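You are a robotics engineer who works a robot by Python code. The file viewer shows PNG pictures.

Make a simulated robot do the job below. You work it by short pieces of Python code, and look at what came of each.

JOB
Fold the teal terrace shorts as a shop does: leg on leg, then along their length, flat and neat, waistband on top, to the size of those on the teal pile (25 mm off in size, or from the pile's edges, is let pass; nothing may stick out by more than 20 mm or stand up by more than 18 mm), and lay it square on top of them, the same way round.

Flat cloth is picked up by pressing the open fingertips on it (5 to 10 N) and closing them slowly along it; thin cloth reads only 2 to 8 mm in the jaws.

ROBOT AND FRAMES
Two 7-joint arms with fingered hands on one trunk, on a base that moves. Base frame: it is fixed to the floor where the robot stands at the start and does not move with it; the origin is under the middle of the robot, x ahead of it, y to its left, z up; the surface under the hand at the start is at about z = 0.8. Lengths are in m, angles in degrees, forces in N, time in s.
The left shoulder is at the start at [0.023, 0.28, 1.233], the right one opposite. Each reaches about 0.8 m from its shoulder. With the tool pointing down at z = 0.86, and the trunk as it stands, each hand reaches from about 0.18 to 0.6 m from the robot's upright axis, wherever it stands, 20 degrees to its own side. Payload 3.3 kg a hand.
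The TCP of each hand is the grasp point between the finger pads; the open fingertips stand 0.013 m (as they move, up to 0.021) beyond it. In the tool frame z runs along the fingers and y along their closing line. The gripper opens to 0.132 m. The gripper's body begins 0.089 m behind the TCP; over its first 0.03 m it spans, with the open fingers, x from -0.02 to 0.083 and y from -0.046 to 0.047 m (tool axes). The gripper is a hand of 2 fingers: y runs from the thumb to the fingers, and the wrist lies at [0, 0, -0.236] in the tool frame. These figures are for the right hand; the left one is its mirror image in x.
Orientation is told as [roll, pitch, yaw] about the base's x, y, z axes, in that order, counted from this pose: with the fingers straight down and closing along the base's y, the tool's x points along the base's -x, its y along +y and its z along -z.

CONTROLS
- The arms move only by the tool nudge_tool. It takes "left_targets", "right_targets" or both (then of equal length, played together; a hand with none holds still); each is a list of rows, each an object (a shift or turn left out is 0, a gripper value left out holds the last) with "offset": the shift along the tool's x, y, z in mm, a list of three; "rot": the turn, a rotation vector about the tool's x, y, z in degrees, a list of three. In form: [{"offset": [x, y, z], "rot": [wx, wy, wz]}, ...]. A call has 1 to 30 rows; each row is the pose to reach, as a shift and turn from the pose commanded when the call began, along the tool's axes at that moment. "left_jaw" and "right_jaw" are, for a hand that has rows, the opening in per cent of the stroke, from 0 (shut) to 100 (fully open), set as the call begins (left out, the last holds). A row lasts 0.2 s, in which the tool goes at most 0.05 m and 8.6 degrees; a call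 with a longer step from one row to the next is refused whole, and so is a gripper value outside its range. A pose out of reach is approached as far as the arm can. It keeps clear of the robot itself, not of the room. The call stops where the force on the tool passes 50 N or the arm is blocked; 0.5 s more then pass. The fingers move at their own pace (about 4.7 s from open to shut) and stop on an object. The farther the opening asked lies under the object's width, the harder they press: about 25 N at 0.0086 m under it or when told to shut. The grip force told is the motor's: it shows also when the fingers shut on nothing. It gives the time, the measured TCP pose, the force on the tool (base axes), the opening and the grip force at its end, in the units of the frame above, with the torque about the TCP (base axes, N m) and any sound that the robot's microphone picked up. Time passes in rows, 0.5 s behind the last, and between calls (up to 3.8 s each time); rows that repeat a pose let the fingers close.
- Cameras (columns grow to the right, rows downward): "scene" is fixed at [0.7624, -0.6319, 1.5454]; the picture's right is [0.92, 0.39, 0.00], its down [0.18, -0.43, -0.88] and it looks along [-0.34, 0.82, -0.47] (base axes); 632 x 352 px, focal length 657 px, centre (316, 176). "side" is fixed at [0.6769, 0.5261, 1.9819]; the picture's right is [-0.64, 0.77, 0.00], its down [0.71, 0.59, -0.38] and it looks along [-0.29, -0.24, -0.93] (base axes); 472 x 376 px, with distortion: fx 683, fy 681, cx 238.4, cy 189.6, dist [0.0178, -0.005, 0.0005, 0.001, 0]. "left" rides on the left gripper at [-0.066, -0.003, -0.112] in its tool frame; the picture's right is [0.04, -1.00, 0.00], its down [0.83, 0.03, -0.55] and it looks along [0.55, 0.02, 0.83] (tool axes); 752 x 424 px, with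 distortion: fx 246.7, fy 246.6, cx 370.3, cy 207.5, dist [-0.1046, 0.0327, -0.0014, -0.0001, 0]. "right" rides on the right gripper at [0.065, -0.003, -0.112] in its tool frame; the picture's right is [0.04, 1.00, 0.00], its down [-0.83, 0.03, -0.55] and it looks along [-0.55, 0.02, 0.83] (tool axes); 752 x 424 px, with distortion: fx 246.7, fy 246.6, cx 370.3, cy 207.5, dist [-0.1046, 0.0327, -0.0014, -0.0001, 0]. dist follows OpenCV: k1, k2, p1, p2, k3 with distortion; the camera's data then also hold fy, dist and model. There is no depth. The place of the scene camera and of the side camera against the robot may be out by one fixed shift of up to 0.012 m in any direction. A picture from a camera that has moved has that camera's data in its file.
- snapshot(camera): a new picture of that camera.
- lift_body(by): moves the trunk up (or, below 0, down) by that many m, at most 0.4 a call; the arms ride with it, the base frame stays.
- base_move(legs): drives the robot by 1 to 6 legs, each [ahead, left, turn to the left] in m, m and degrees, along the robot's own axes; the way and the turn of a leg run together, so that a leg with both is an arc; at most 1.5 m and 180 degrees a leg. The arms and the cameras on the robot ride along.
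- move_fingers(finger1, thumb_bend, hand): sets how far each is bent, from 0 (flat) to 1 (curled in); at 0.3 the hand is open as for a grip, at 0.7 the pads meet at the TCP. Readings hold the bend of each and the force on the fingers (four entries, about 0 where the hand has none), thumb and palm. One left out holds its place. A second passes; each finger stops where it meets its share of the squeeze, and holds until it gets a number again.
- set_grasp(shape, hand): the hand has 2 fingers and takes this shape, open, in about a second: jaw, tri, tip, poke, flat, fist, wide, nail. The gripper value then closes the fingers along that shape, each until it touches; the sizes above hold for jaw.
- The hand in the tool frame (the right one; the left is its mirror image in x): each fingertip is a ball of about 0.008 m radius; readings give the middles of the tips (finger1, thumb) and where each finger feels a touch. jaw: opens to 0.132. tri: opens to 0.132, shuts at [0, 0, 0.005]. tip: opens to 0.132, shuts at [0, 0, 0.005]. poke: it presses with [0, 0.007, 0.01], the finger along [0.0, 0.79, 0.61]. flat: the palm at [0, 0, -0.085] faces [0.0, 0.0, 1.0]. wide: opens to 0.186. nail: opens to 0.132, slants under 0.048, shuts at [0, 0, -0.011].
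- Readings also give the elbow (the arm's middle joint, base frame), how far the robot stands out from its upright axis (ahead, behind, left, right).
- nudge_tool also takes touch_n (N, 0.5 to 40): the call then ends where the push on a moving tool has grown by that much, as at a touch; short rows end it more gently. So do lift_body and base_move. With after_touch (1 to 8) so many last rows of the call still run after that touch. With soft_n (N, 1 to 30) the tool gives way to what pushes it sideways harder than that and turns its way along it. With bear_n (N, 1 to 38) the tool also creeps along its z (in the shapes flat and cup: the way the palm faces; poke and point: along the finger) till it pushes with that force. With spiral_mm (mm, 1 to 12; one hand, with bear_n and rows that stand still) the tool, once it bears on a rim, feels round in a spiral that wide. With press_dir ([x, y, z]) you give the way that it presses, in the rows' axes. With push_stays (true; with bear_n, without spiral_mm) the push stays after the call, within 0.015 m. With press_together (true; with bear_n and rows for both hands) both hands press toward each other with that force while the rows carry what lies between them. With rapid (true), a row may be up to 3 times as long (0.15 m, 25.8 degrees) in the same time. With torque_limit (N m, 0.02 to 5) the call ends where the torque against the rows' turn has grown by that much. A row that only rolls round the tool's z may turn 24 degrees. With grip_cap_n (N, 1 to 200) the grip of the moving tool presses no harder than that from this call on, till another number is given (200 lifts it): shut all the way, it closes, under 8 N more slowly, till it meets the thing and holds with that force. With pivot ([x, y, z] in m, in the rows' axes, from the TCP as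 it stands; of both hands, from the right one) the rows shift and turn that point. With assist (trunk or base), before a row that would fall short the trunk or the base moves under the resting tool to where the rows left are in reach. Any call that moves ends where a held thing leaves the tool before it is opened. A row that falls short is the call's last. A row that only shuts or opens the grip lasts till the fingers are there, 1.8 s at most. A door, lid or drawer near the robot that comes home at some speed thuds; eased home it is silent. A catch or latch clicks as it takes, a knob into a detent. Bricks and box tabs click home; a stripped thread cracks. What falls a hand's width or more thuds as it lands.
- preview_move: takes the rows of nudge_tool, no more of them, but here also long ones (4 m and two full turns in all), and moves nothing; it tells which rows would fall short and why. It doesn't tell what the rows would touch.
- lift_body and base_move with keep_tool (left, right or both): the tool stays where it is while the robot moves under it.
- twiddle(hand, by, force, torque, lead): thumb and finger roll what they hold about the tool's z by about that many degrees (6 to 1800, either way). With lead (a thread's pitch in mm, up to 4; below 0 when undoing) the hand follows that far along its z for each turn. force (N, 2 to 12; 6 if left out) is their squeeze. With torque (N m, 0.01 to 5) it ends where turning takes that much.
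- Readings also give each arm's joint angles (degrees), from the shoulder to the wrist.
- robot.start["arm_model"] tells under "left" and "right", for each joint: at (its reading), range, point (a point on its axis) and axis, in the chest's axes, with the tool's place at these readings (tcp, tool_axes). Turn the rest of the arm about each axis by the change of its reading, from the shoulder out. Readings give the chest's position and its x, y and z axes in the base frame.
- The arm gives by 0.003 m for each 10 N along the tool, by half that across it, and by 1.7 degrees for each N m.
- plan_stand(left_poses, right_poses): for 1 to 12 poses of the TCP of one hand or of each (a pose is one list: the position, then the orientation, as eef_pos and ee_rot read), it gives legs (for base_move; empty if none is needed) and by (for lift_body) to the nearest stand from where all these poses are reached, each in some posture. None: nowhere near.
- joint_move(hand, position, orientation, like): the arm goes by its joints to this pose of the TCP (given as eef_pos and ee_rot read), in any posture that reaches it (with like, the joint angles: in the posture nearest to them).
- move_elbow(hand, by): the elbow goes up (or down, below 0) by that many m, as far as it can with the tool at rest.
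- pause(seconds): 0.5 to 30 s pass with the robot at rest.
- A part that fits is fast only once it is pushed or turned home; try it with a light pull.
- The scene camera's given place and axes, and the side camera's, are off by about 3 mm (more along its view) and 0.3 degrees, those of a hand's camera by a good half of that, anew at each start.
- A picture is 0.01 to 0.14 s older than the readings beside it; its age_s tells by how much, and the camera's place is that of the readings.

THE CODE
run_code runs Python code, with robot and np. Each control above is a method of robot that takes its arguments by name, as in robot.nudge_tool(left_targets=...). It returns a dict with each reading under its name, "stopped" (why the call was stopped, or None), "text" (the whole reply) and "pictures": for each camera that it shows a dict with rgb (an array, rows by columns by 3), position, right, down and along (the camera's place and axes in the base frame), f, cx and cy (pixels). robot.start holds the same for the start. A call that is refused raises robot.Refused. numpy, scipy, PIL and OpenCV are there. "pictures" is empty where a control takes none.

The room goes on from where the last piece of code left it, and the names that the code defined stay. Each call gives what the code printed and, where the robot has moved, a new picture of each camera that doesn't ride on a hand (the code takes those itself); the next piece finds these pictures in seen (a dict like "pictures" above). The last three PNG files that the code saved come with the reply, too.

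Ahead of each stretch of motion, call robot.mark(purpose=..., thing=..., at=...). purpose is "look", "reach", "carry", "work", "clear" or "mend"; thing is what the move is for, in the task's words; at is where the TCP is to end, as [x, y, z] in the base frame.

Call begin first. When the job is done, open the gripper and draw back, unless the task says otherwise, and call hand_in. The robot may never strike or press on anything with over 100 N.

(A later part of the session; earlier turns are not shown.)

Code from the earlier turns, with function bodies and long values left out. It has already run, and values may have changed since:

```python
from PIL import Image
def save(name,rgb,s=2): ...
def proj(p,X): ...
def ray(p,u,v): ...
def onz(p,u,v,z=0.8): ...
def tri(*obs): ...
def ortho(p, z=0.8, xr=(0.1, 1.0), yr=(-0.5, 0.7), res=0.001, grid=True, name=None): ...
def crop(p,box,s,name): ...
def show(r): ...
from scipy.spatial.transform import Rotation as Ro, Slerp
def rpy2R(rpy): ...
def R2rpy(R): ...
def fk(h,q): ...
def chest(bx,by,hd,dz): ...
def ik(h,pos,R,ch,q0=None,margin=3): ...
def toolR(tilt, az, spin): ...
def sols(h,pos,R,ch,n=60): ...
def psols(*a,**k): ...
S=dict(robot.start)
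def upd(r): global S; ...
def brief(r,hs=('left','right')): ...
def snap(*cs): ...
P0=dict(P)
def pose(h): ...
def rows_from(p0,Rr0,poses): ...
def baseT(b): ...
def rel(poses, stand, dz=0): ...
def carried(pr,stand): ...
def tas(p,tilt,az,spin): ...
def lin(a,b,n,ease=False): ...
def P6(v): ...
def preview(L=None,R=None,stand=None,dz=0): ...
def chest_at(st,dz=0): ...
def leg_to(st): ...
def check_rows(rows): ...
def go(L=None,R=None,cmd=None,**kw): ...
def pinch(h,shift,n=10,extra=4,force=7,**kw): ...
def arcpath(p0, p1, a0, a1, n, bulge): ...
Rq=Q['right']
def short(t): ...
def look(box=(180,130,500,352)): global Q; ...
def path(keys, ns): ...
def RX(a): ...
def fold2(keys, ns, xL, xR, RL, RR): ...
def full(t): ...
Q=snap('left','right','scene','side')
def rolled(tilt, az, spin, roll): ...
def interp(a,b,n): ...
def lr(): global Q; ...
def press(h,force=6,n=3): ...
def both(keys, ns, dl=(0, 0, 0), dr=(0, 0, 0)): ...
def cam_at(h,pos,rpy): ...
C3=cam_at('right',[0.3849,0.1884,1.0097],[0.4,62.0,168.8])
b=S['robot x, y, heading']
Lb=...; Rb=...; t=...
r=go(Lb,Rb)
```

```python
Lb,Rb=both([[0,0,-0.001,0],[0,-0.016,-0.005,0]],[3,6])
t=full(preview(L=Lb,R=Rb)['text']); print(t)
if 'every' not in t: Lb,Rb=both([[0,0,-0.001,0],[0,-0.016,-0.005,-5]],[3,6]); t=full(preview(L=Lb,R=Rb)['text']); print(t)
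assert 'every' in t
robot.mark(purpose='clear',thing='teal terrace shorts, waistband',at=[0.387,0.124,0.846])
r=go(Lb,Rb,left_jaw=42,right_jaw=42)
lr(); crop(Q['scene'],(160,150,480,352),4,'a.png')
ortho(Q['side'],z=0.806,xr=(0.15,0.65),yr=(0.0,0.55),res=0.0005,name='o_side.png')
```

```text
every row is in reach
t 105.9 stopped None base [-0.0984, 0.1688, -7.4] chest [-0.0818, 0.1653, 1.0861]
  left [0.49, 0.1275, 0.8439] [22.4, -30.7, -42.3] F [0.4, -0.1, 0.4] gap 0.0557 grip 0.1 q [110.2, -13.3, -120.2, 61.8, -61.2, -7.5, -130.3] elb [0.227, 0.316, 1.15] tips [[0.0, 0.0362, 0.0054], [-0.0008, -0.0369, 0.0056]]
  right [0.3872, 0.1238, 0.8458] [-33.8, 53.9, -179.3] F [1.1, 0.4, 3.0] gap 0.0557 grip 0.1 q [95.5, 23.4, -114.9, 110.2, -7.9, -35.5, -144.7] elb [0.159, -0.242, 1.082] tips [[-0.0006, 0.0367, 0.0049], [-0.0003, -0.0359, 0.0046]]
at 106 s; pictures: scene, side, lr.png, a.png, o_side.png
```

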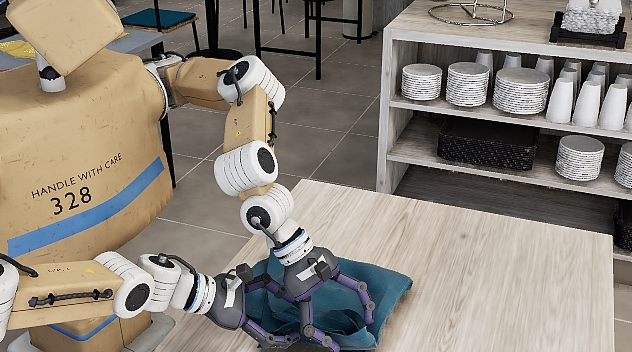

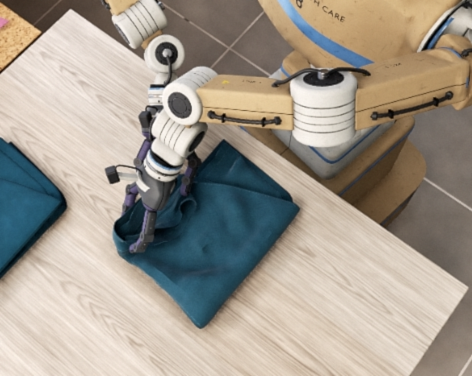

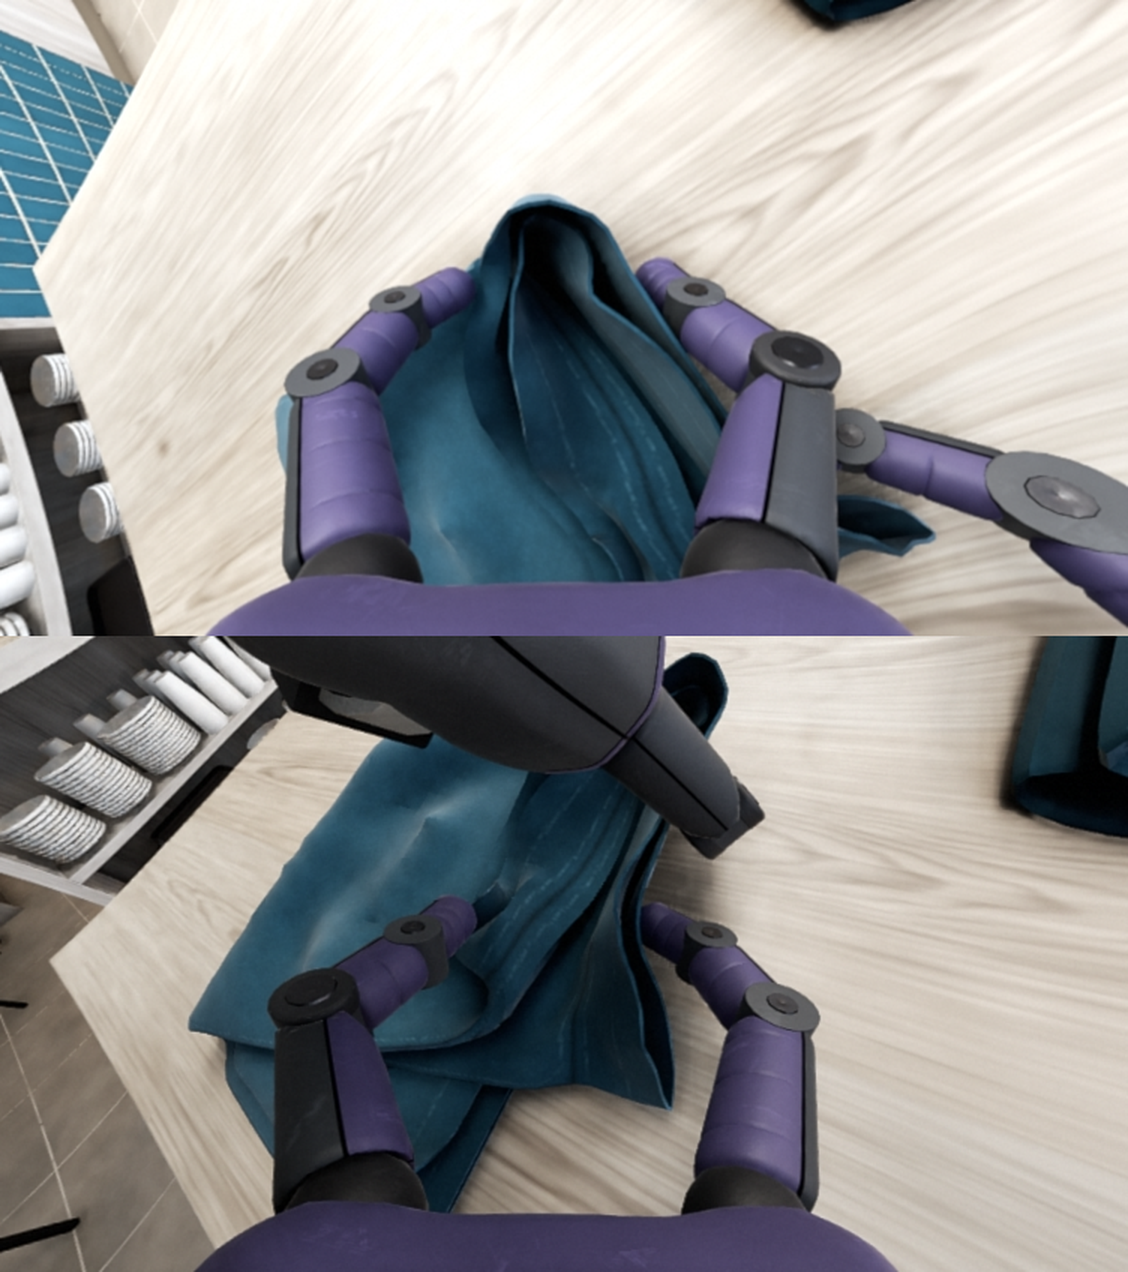

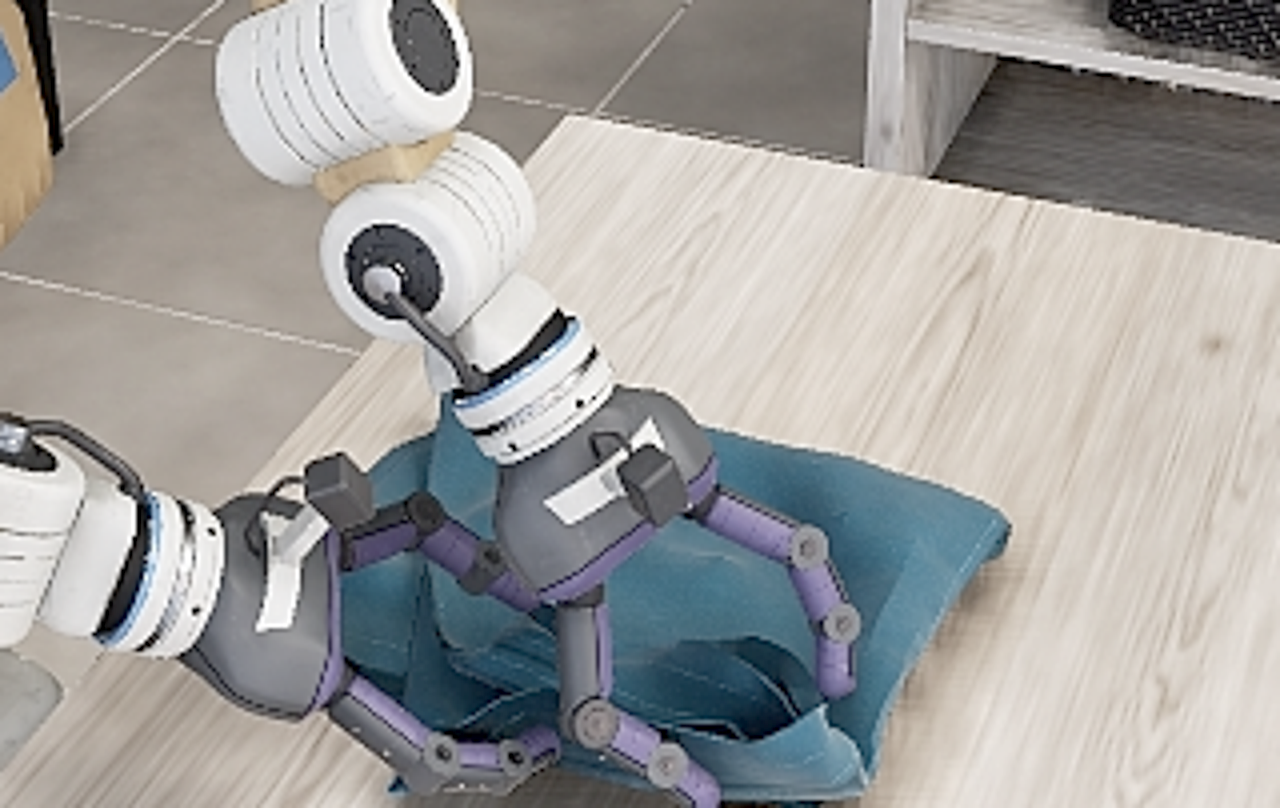

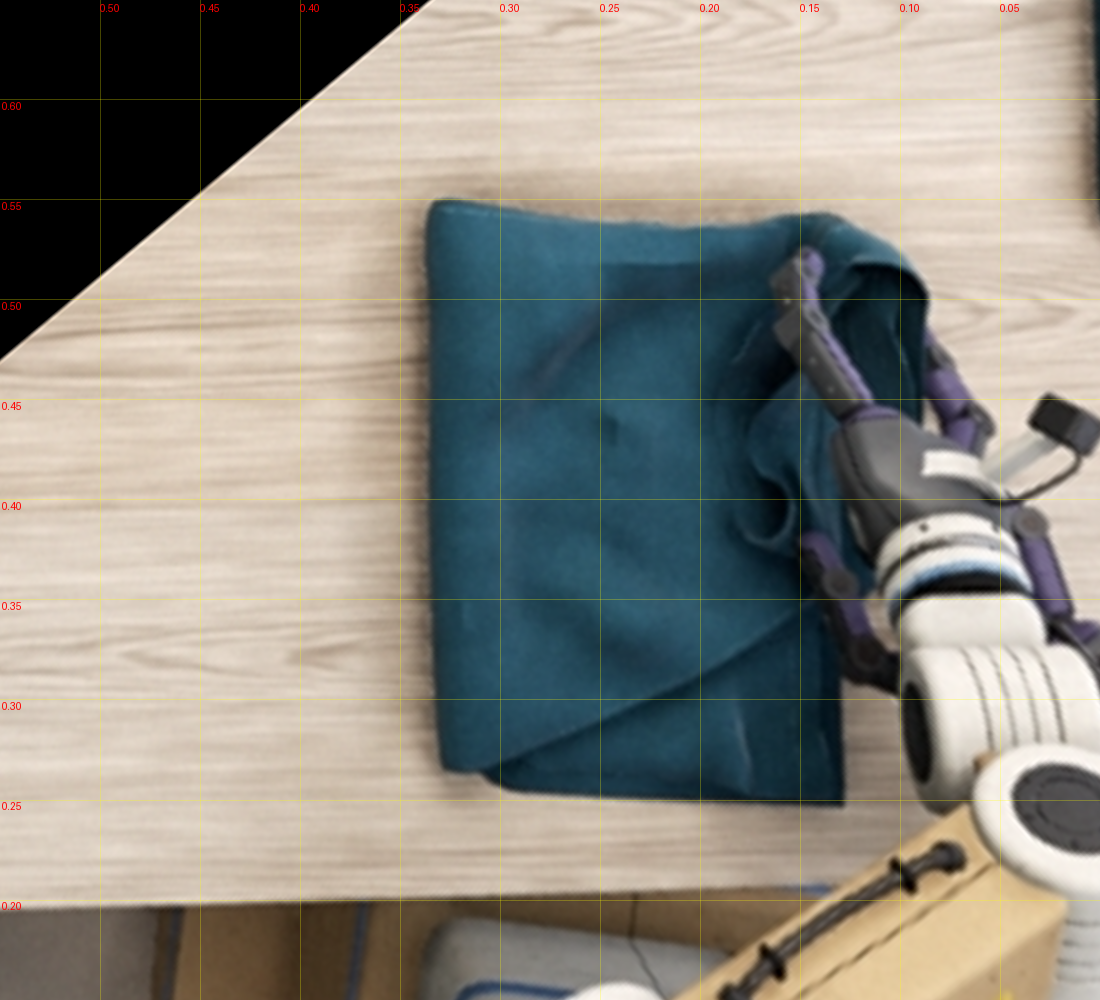

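```python
Lb,Rb=both([[0,-0.05,-0.004,-16],[0,-0.08,0.0,-25],[0,-0.085,0.03,-27]],[8,5,4])
t=full(preview(L=Lb,R=Rb)['text']); print(t); assert 'every' in t
robot.mark(purpose='clear',thing='teal terrace shorts, waistband',at=[0.387,0.039,0.876])
r=go(Lb,Rb)
lr(); crop(Q['scene'],(160,150,480,352),4,'a.png')
ortho(Q['side'],z=0.806,xr=(0.15,0.65),yr=(0.0,0.55),res=0.0005,name='o_side.png')
```

```text
every row is in reach
t 109.8 stopped None base [-0.0984, 0.1688, -7.4] chest [-0.0819, 0.1655, 1.0862]
  left [0.4895, 0.0427, 0.8741] [-6.7, -45.8, -23.7] F [0.2, -0.4, 0.0] gap 0.0557 grip 0.1 q [107.1, -5.7, -111.8, 68.0, -43.7, -15.5, -123.2] elb [0.242, 0.35, 1.141] tips [[0.0, 0.0362, 0.0054], [-0.0008, -0.0369, 0.0056]]
  right [0.3877, 0.0387, 0.8761] [6.7, 46.0, -147.7] F [0.4, 0.7, 2.1] gap 0.0557 grip 0.0 q [115.9, 21.0, -115.8, 115.0, -42.1, -29.2, -129.3] elb [0.148, -0.229, 1.18] tips [[-0.0006, 0.0367, 0.0049], [-0.0003, -0.0359, 0.0046]]
at 110 s; pictures: scene, side, lr.png, a.png, o_side.png
```

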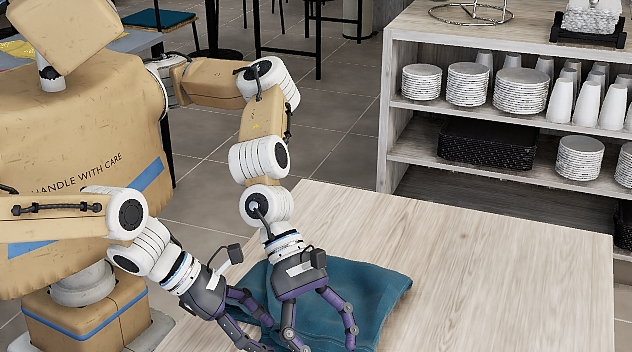

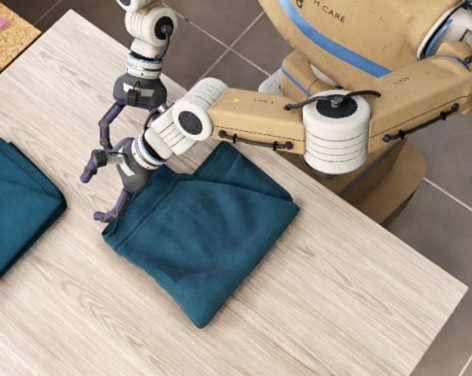

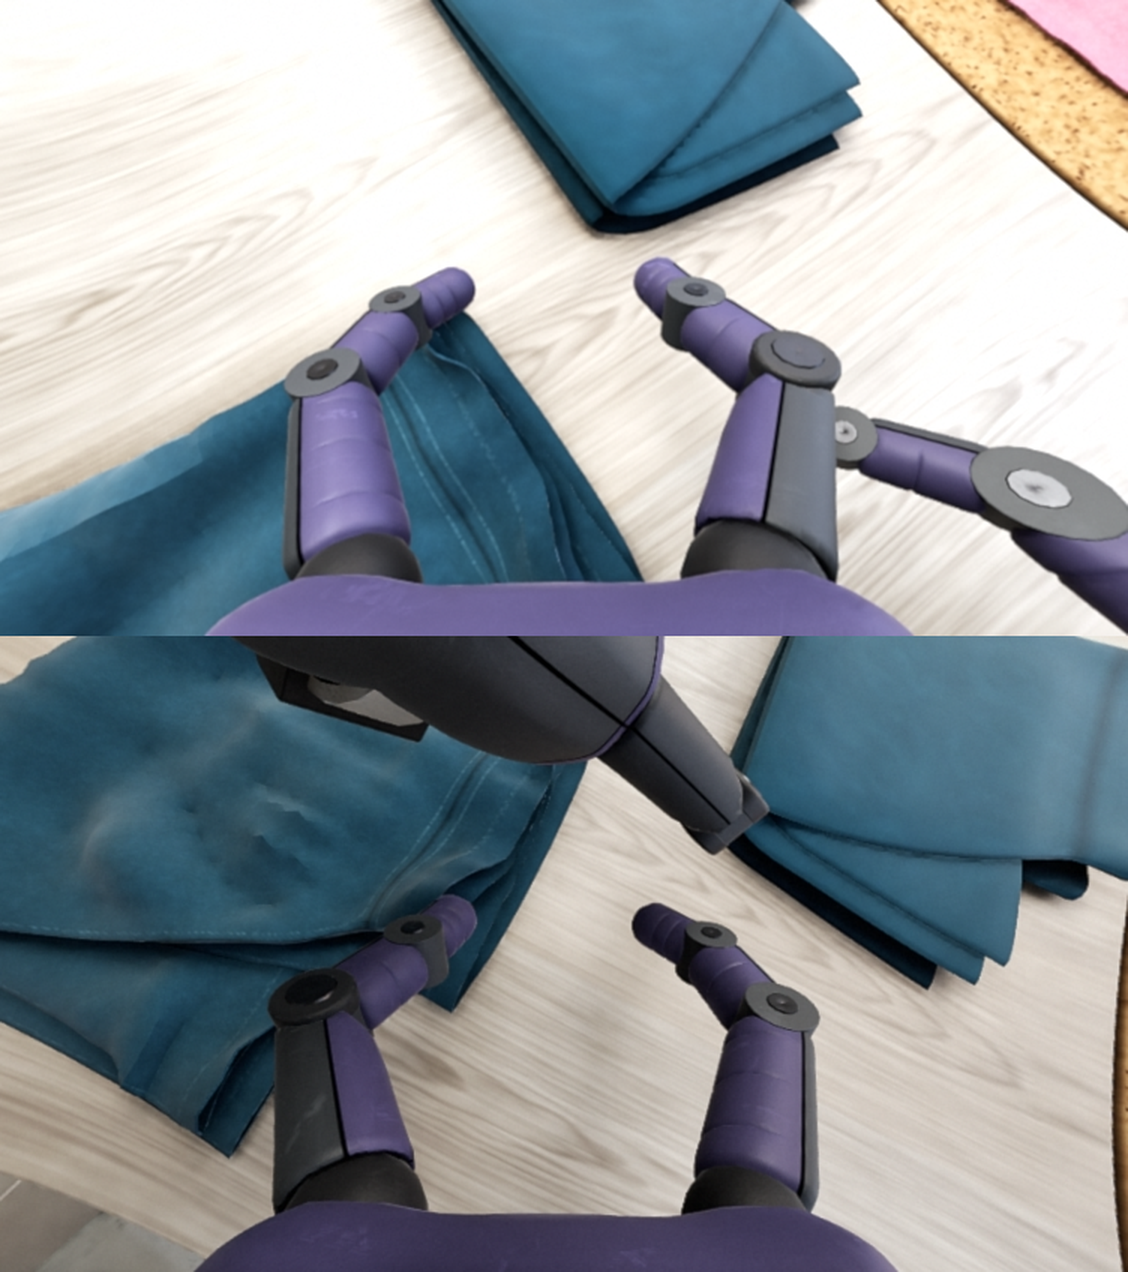

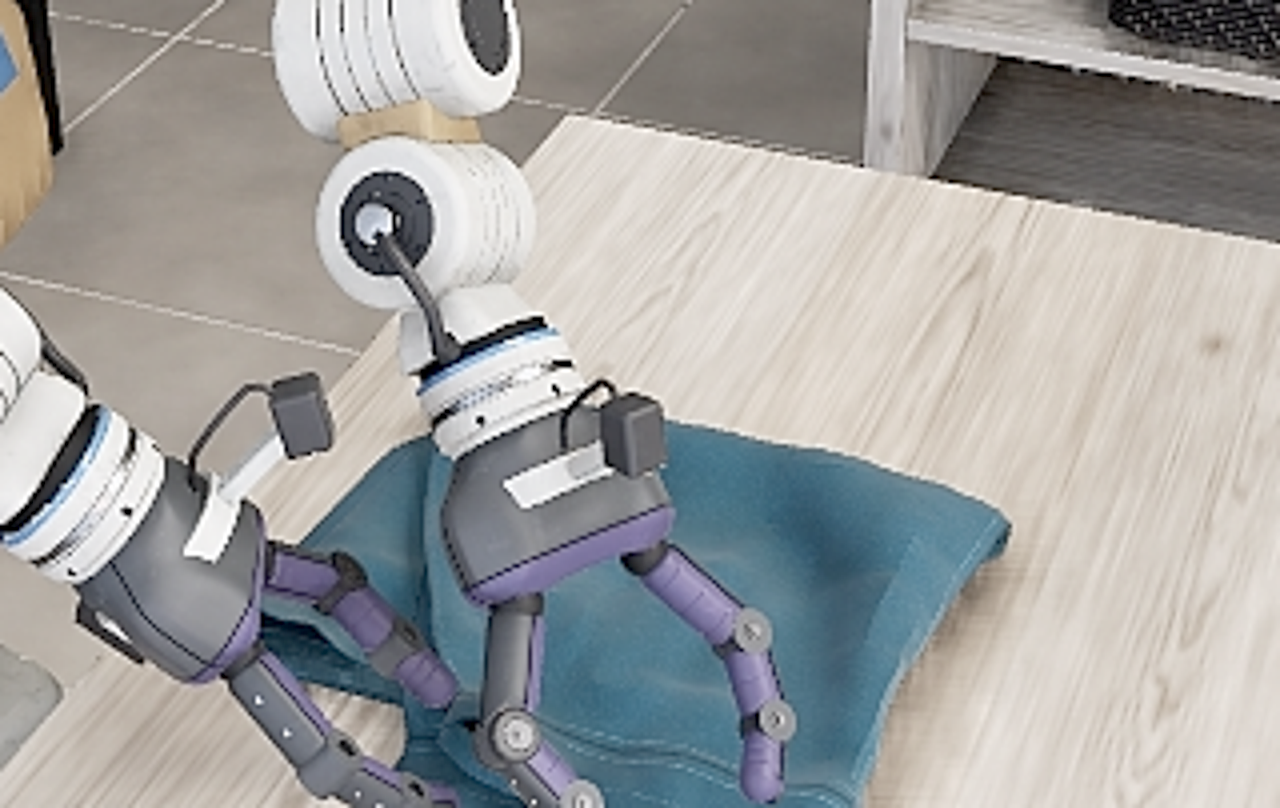

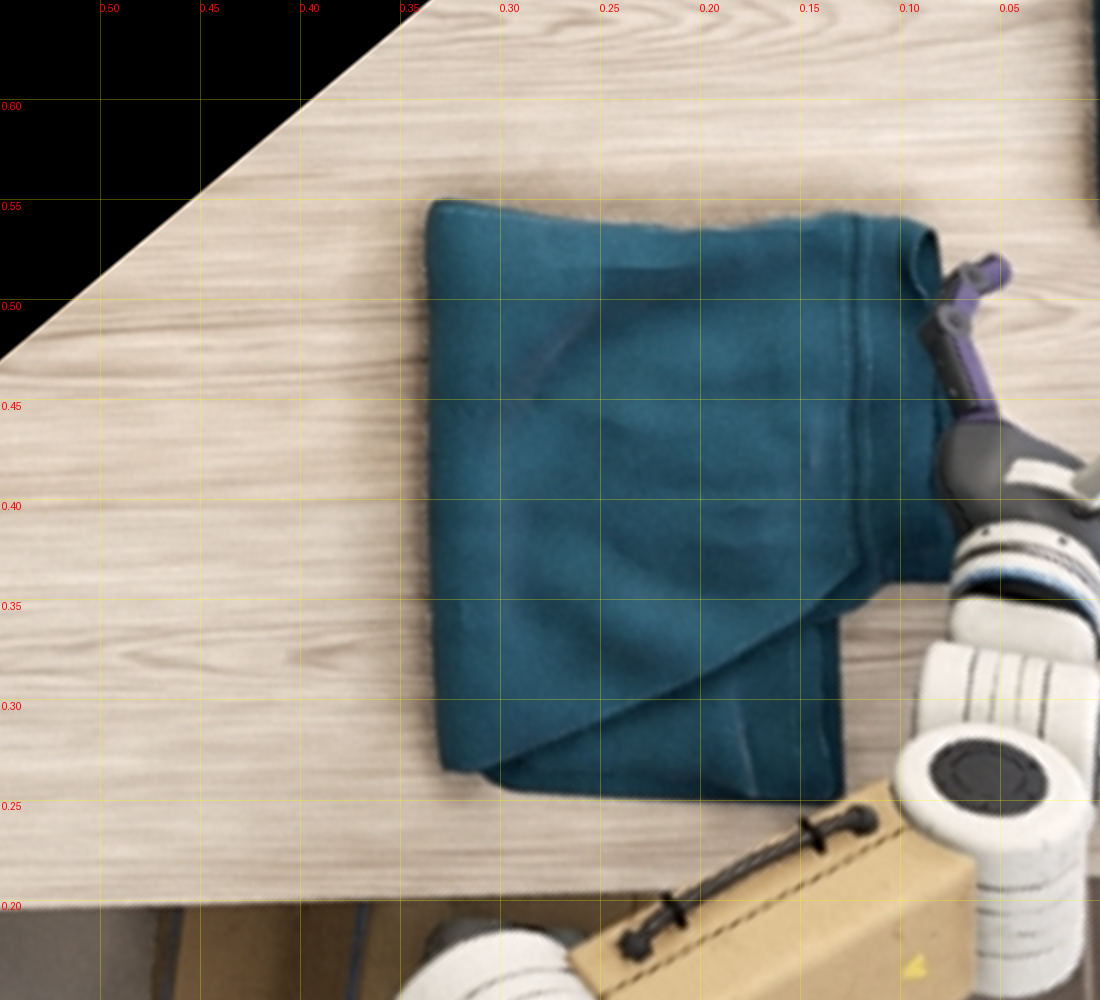

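```python
import re
OUT=np.array([[0.28,0],[0.277,0.09],[0.263,0.179],[0.236,0.236],[0.183,0.261],[0.09,0.273],[0,0.28]])
OUT=np.vstack([OUT,OUT[::-1]*[-1,1],OUT*[-1,-1],OUT[::-1]*[1,-1]])
OUT=np.vstack([np.linspace(OUT[i],OUT[(i+1)%len(OUT)],8) for i in range(len(OUT))])
def clearance(st):
    t,B=baseT(st); W=OUT@B[:2,:2].T+t[:2]
    def d(x0,y0,y1): 
        dx=np.maximum(x0-W[:,0],0); dy=np.maximum(np.maximum(y0-W[:,1],W[:,1]-y1),0); return np.hypot(dx,dy).min()
    return round(min(d(0.234,-0.305,-0.275),d(0.21,0.598,0.625)),3)
def failrows(t):
    o={}
    for s in t.split('\n'):
        m=re.match(r'(\w+) hand would fall short: row ([\d, ]+)\(row \d+: ([^;]*)',s)
        if m: o[m.group(1)[0]]=([int(x) for x in m.group(2).split(',')],m.group(3)[:28])
    return o
def diag(ts,ori,rollL=-20,rollR=0):
    tl,al,tr,ar=ori; L=[];R=[]
    for t in ts:
        dy=-0.235*(1-t); dz=0.225*(1-t)
        L.append((np.array([0.762-0.052*dy,-0.04+dy,0.845+dz]),RX(rollL*min(1,1.6*(1-t)))@toolR(tl,al,0)))
        R.append((np.array([0.565-0.052*dy,-0.052+dy,0.845+dz]),RX(rollR*(1-t))@toolR(tr,ar,180)))
    return L,R
ts=np.linspace(0,1,11)
for ori in [(52,-25,48,33)]:
  for st in [(0.06,-0.03,-25),(0.06,-0.02,-18),(0.06,0.0,-12),(0.06,0.02,-18),(0.06,0.06,-15),(0.06,0.10,-18),(0.06,0.10,-10),(0.06,0.14,-20)]:
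    L,R=diag(ts[::-1],ori); L=rel(L,st); R=rel(R,st)
    L=interp(pose('left'),L[5],4)+L[6:]+L[::-1]; R=interp(pose('right'),R[5],4)+R[6:]+R[::-1]
    f=failrows(preview(L=L,R=R)['text'])
    print(ori,st,'clear',clearance(st),{k:([round((i-10)/10,1) for i in v[0] if i>=10],v[1]) for k,v in f.items()})
```

```text
(52, -25, 48, 33) (0.06, -0.03, -25) clear 0.0 {}
(52, -25, 48, 33) (0.06, -0.02, -18) clear 0.0 {'l': ([0.0, 0.1], 'the arm would meet the robot')}
(52, -25, 48, 33) (0.06, 0.0, -12) clear 0.0 {'l': ([0.0, 0.1, 0.2, 0.3], 'the arm would meet the robot')}
(52, -25, 48, 33) (0.06, 0.02, -18) clear 0.015 {'l': ([0.0, 0.1, 0.2], 'the arm is stretched')}
(52, -25, 48, 33) (0.06, 0.06, -15) clear 0.047 {'l': ([0.0, 0.1, 0.2, 0.3, 0.4, 0.5], 'the arm would meet the robot')}
(52, -25, 48, 33) (0.06, 0.1, -18) clear 0.081 {'l': ([0.0, 0.1, 0.2, 0.3, 0.4, 0.5, 0.6], 'the arm would meet the robot')}
(52, -25, 48, 33) (0.06, 0.1, -10) clear 0.093 {'l': ([0.0, 0.1, 0.2, 0.3, 0.4, 0.5, 0.6, 0.7, 0.8, 0.9, 1.0], 'the arm would meet the robot')}
(52, -25, 48, 33) (0.06, 0.14, -20) clear 0.117 {'l': ([0.0, 0.1, 0.2, 0.3, 0.4, 0.5, 0.6, 0.7, 0.8, 0.9], 'the arm would meet the robot')}
at 110 s; pictures: scene, side
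```

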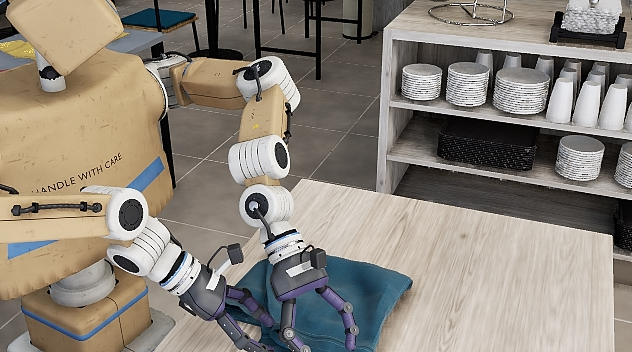

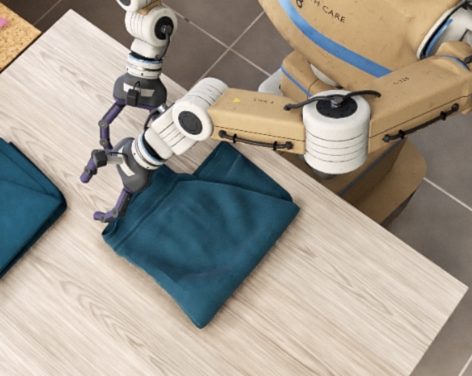

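```python
def test(st,ori,**k):
    L,R=diag(ts[::-1],ori,**k); L=rel(L,st); R=rel(R,st)
    L=interp(pose('left'),L[5],4)+L[6:]+L[::-1]; R=interp(pose('right'),R[5],4)+R[6:]+R[::-1]
    f=failrows(preview(L=L,R=R)['text'])
    return {k:([round((i-10)/10,1) for i in v[0] if i>=10],v[1]) for k,v in f.items()}
for ori in [(52,-25,48,33),(50,-30,48,30)]:
  for st in [(0.06,0.03,-25),(0.06,0.02,-29),(0.06,0.03,-33),(0.045,0.01,-29),(0.045,0.005,-33),(0.06,0.04,-29)]:
    print(ori,st,'clear',clearance(st),test(st,ori),'| roll30',test(st,ori,rollL=-30))
```

```text
(52, -25, 48, 33) (0.06, 0.03, -25) clear 0.032 {'l': ([0.0, 0.1], 'the arm would meet the robot')} | roll30 {'l': ([0.0], 'the arm is stretched')}
(52, -25, 48, 33) (0.06, 0.02, -29) clear 0.031 {'l': ([0.0], 'joint 3 at its end (1 is at ')} | roll30 {}
(52, -25, 48, 33) (0.06, 0.03, -33) clear 0.046 {} | roll30 {}
(52, -25, 48, 33) (0.045, 0.01, -29) clear 0.037 {'l': ([0.0], 'joint 3 at its end (1 is at ')} | roll30 {}
(52, -25, 48, 33) (0.045, 0.005, -33) clear 0.04 {'r': ([0.9, 1.0], 'the arm would meet the robot')} | roll30 {'r': ([0.9, 1.0], 'the arm would meet the robot')}
(52, -25, 48, 33) (0.06, 0.04, -29) clear 0.044 {'l': ([0.0], 'joint 3 at its end (1 is at ')} | roll30 {}
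(50, -30, 48, 30) (0.06, 0.03, -25) clear 0.032 {'l': ([0.0, 0.1], 'joint 3 at its end (1 is at ')} | roll30 {'l': ([0.0], 'the arm is stretched')}
(50, -30, 48, 30) (0.06, 0.02, -29) clear 0.031 {} | roll30 {}
(50, -30, 48, 30) (0.06, 0.03, -33) clear 0.046 {} | roll30 {}
(50, -30, 48, 30) (0.045, 0.01, -29) clear 0.037 {'l': ([0.0], 'joint 3 at its end (1 is at ')} | roll30 {}
(50, -30, 48, 30) (0.045, 0.005, -33) clear 0.04 {'r': ([0.9, 1.0], 'the arm would meet the robot')} | roll30 {'r': ([0.9, 1.0], 'the arm would meet the robot')}
(50, -30, 48, 30) (0.06, 0.04, -29) clear 0.044 {'l': ([0.0], 'joint 3 at its end (1 is at ')} | roll30 {}
at 110 s; pictures: scene, side
```

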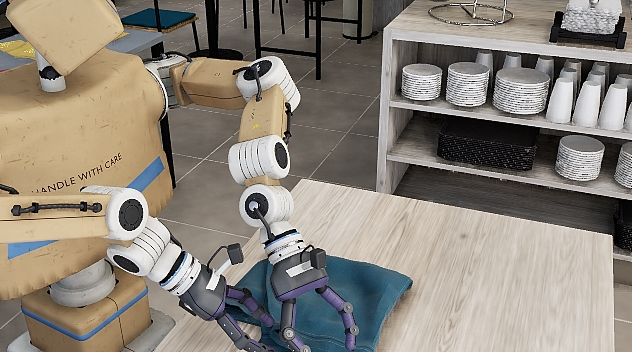

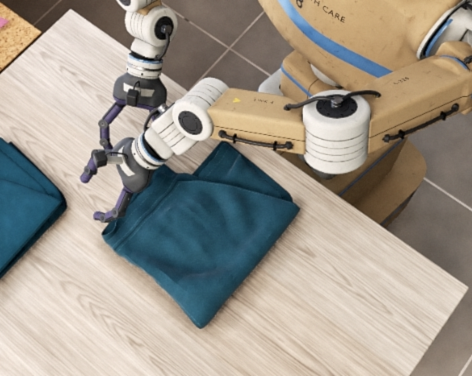

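```python
S2=(0.06,0.03,-31)
RLg=rolled(50,-33,0,6); RRg=rolled(48,27,180,6)
gl=np.array([0.49,0.319,0.817]); gr=np.array([0.297,0.311,0.817])
for st in [(-0.10,0.30,-7.4),(-0.10,0.32,-15),(-0.11,0.34,-20),(-0.12,0.36,-25),(-0.12,0.32,-20)]:
  for dy in (-0.2,-0.12):
    L=[(gl+[0,0,0.06],RLg),(gl,RLg)]; R=[(gr+[0,0,0.06],RRg),(gr,RRg)]
    for t in np.linspace(0.125,1,8):
        L.append((gl+[0,dy*t,0.28*t],RX(-15*t)@RLg)); R.append((gr+[0,dy*t,0.28*t],RRg))
    L=rel(L,st); R=rel(R,st)
    L=interp(pose('left'),L[0],5)+L[1:]; R=interp(pose('right'),R[0],5)+R[1:]
    print(st,dy,clearance(st),failrows(preview(L=L,R=R)['text']))
```

```text
(-0.1, 0.3, -7.4) -0.2 0.104 {}
(-0.1, 0.3, -7.4) -0.12 0.104 {}
(-0.1, 0.32, -15) -0.2 0.098 {}
(-0.1, 0.32, -15) -0.12 0.098 {}
(-0.11, 0.34, -20) -0.2 0.096 {}
(-0.11, 0.34, -20) -0.12 0.096 {}
(-0.12, 0.36, -25) -0.2 0.095 {}
(-0.12, 0.36, -25) -0.12 0.095 {}
(-0.12, 0.32, -20) -0.2 0.118 {}
(-0.12, 0.32, -20) -0.12 0.118 {}
at 110 s; pictures: scene, side
```

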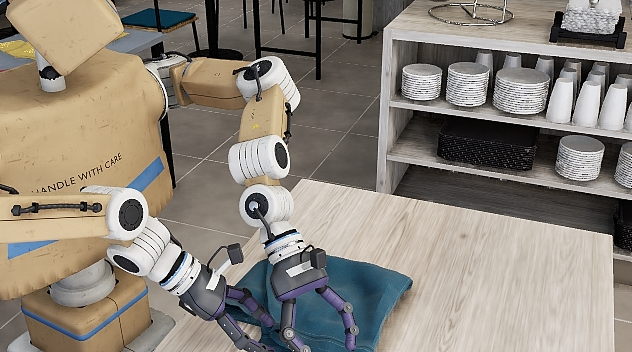

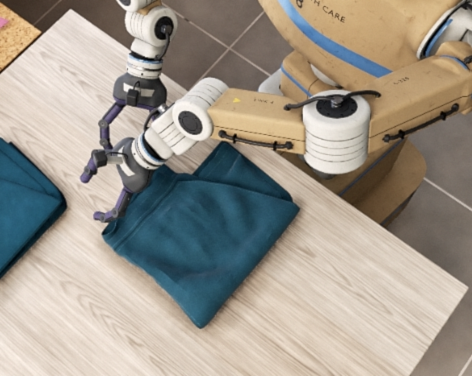

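```python
S1=(-0.12,0.35,-25)
robot.mark(purpose='reach',thing='folded teal shorts, fold edge',at=[0.297,0.311,0.817])
r=robot.base_move(legs=[leg_to(S1)]); brief(r)
def smooth(a,b,n,lift=0.0):
    sl=Slerp([0,1],Ro.from_matrix([a[1],b[1]])); out=[]
    for t in np.arange(1,n+1)/n:
        s=t*t*(3-2*t); out.append((a[0]+(b[0]-a[0])*s+np.array([0,0,lift*np.sin(np.pi*s)]),sl(s).as_matrix()))
    return out
La=smooth(pose('left'),(gl+[0,0,0.05],RLg),12,0.015); Ra=smooth(pose('right'),(gr+[0,0,0.05],RRg),12,0.015)
t=full(preview(L=La+[(gl,RLg)],R=Ra+[(gr,RRg)])['text']); print(t); assert 'every' in t
r=go(La,Ra,left_jaw=45,right_jaw=45)
Q=snap('left','right','scene','side'); crop(Q['scene'],(160,150,480,352),4,'a.png')
A=ortho(Q['left'],z=0.815,xr=(0.2,0.6),yr=(0.05,0.42),res=0.0005); B=ortho(Q['right'],z=0.815,xr=(0.2,0.6),yr=(0.05,0.42),res=0.0005)
Image.fromarray(np.hstack([np.array(A),np.array(B)])).save('b.png')
ortho(Q['side'],z=0.812,xr=(0.15,0.65),yr=(0.0,0.55),res=0.0005,name='o_side.png')
```

```text
t 111.6 stopped None base [-0.1211, 0.3492, -24.9] chest [-0.1048, 0.3424, 1.0862]
  left [0.4039, 0.0536, 0.8741] [-6.6, -45.8, -41.2] F [-0.4, -0.2, -0.3] gap 0.0557 grip 0.1 q [107.1, -5.7, -111.8, 67.9, -43.7, -15.4, -123.3] elb [0.26, 0.42, 1.141] tips [[0.0, 0.0362, 0.0054], [-0.0008, -0.0369, 0.0056]]
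  right [0.3045, 0.0803, 0.8759] [6.8, 46.0, -165.2] F [0.6, 0.6, 2.1] gap 0.0557 grip 0.0 q [115.8, 21.0, -115.8, 115.1, -42.1, -29.3, -129.3] elb [-0.004, -0.103, 1.18] tips [[-0.0006, 0.0367, 0.0049], [-0.0003, -0.0359, 0.0046]]
every row is in reach
t 115.2 stopped None base [-0.121, 0.3491, -24.9] chest [-0.1041, 0.3445, 1.0864]
  left [0.4904, 0.3188, 0.8663] [-9.4, -49.7, -26.0] F [0.0, -0.7, 0.1] gap 0.0593 grip 0.0 q [112.1, 42.7, -119.6, 111.4, -36.1, -33.1, -127.3] elb [0.307, 0.657, 1.145] tips [[0.0002, 0.0375, 0.0038], [0.0003, -0.0387, 0.0056]]
  right [0.2972, 0.3107, 0.8672] [8.9, 47.7, -146.3] F [0.4, 0.3, 2.3] gap 0.0591 grip 0.1 q [113.2, -11.4, -108.5, 104.3, -45.1, -32.1, -122.7] elb [0.068, 0.045, 1.171] tips [[-0.0005, 0.0369, 0.0052], [0.0004, -0.0375, 0.0054]]
at 115 s; pictures: scene, side, a.png, b.png, o_side.png
```

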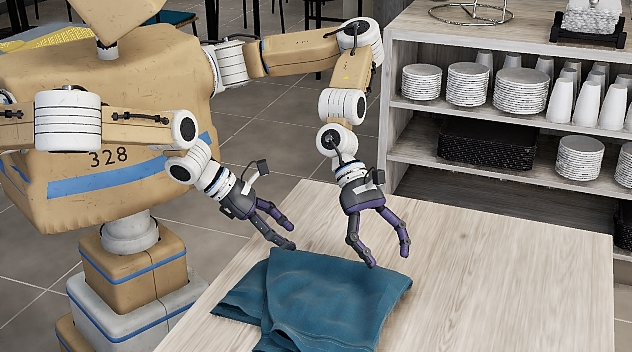

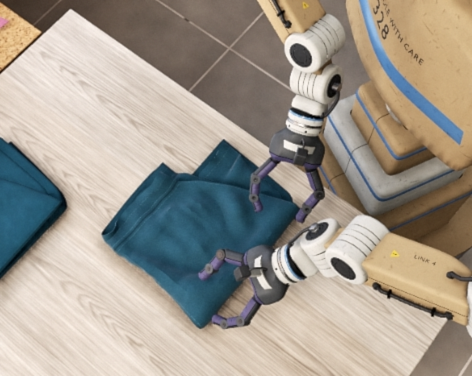

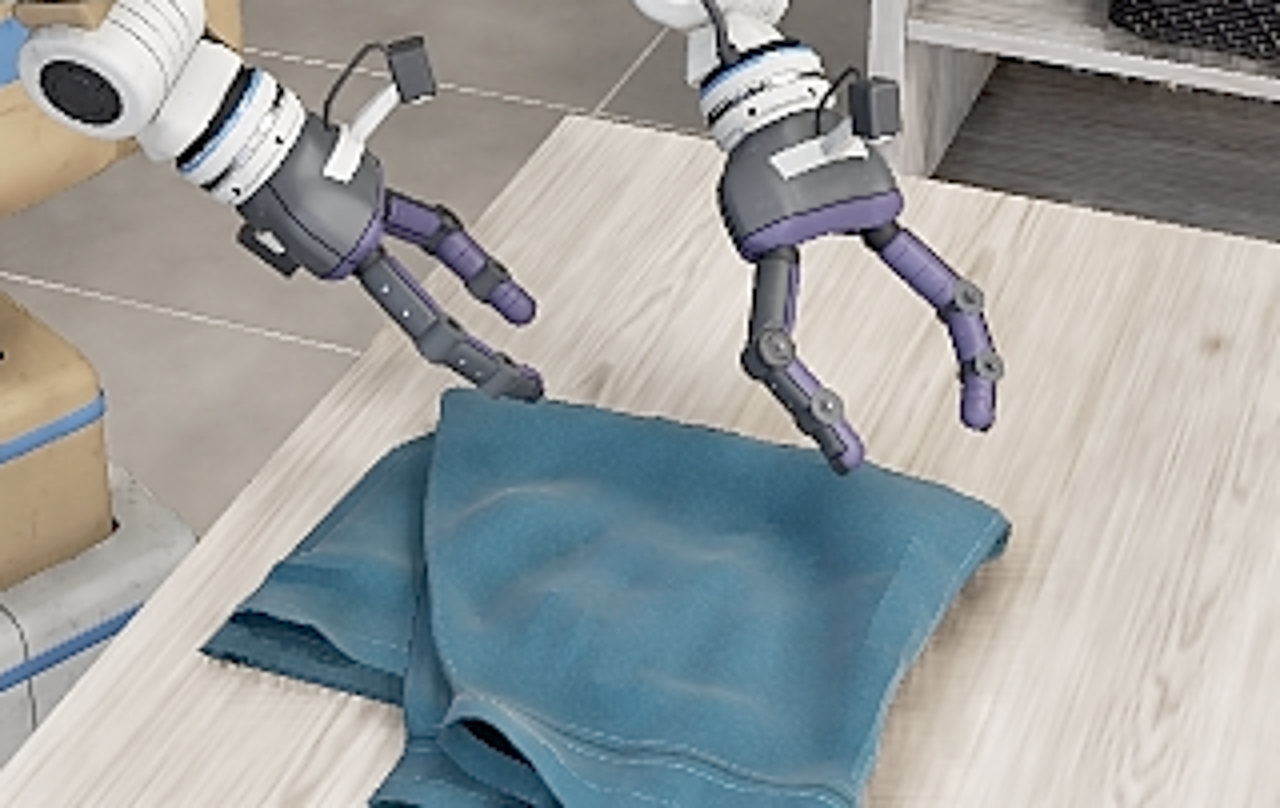

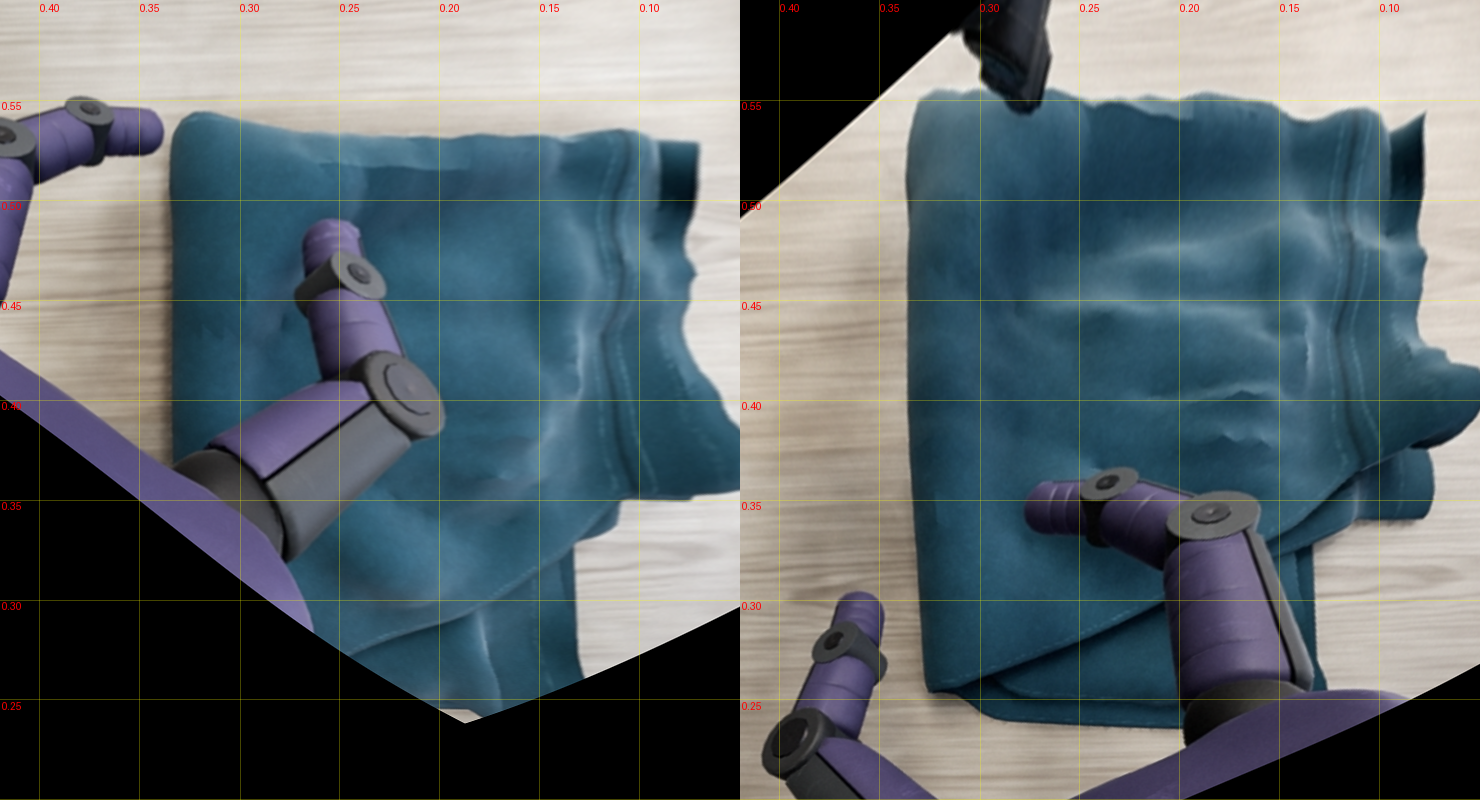

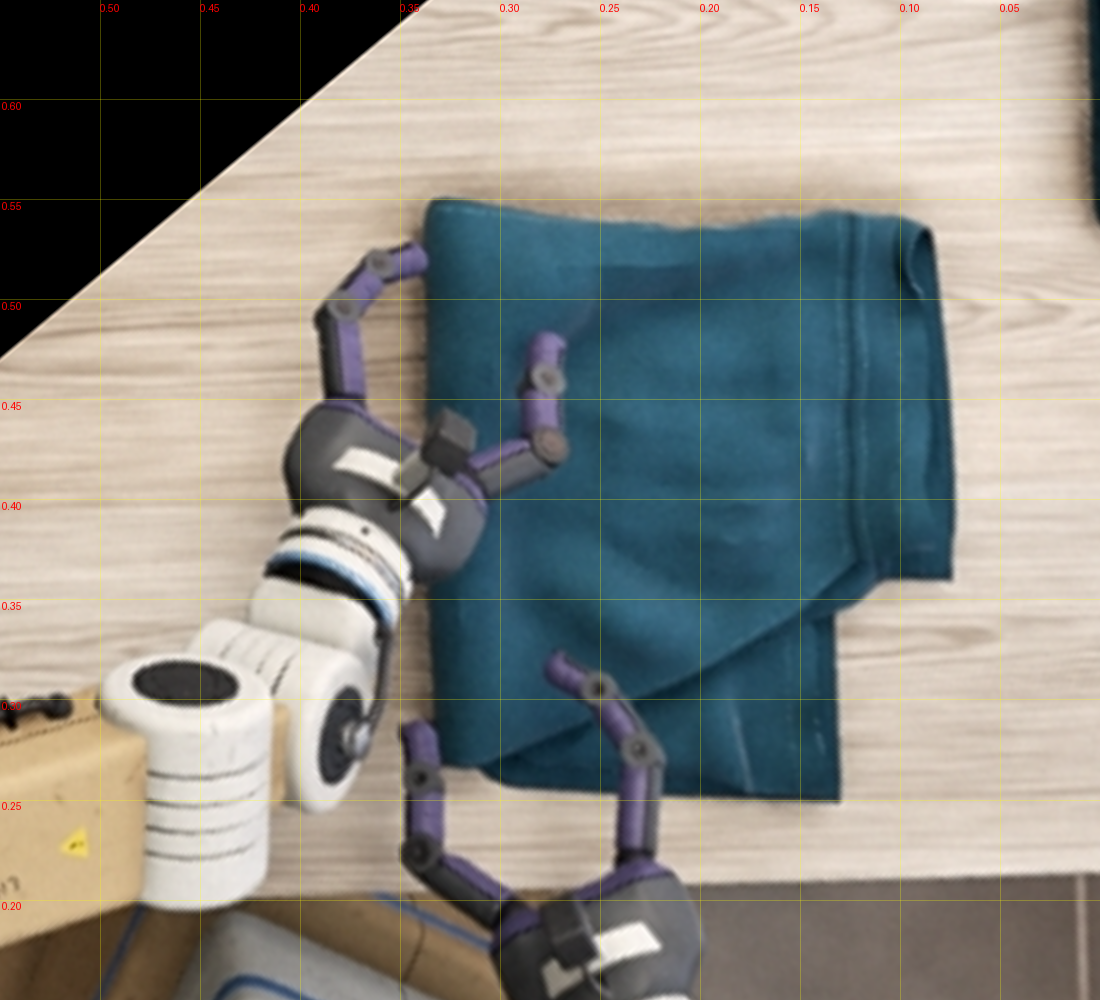

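```python
gl=np.array([0.492,0.3185,0.817]); gr=np.array([0.295,0.3105,0.817])
La=interp(pose('left'),(gl+[0,0,0.014],RLg),4)+interp((gl+[0,0,0.014],RLg),(gl-[0,0,0.008],RLg),11)
Ra=interp(pose('right'),(gr+[0,0,0.014],RRg),4)+interp((gr+[0,0,0.014],RRg),(gr-[0,0,0.008],RRg),11)
robot.mark(purpose='reach',thing='folded teal shorts, fold edge',at=gr.tolist())
r=go(La,Ra,touch_n=6)
lr(); crop(Q['scene'],(160,150,480,352),4,'a.png')
```

```text
t 119.1 stopped stopped in row 14 (right hand): the force on the tool changed by as much as was asked; the commanded pose now lies on the row's line, as far along as the tool got base [-0.121, 0.349, -25.0] chest [-0.1047, 0.3446, 1.0863]
  left [0.4924, 0.3186, 0.8167] [-9.3, -49.7, -25.5] F [0.2, -0.2, 3.2] gap 0.0598 grip 0.1 q [104.1, 41.7, -121.6, 107.9, -27.2, -37.3, -133.7] elb [0.313, 0.65, 1.113] tips [[0.0002, 0.0375, 0.0038], [-0.0005, -0.0387, 0.004]]
  right [0.2949, 0.3108, 0.8168] [8.9, 47.8, -146.3] F [0.2, 0.2, 4.5] gap 0.0593 grip 0.0 q [106.3, -12.9, -114.9, 102.1, -38.8, -37.8, -127.4] elb [0.076, 0.048, 1.135] tips [[0.0004, 0.0376, 0.0048], [0.0004, -0.0375, 0.0054]]
at 119 s; pictures: scene, side, lr.png, a.png
```

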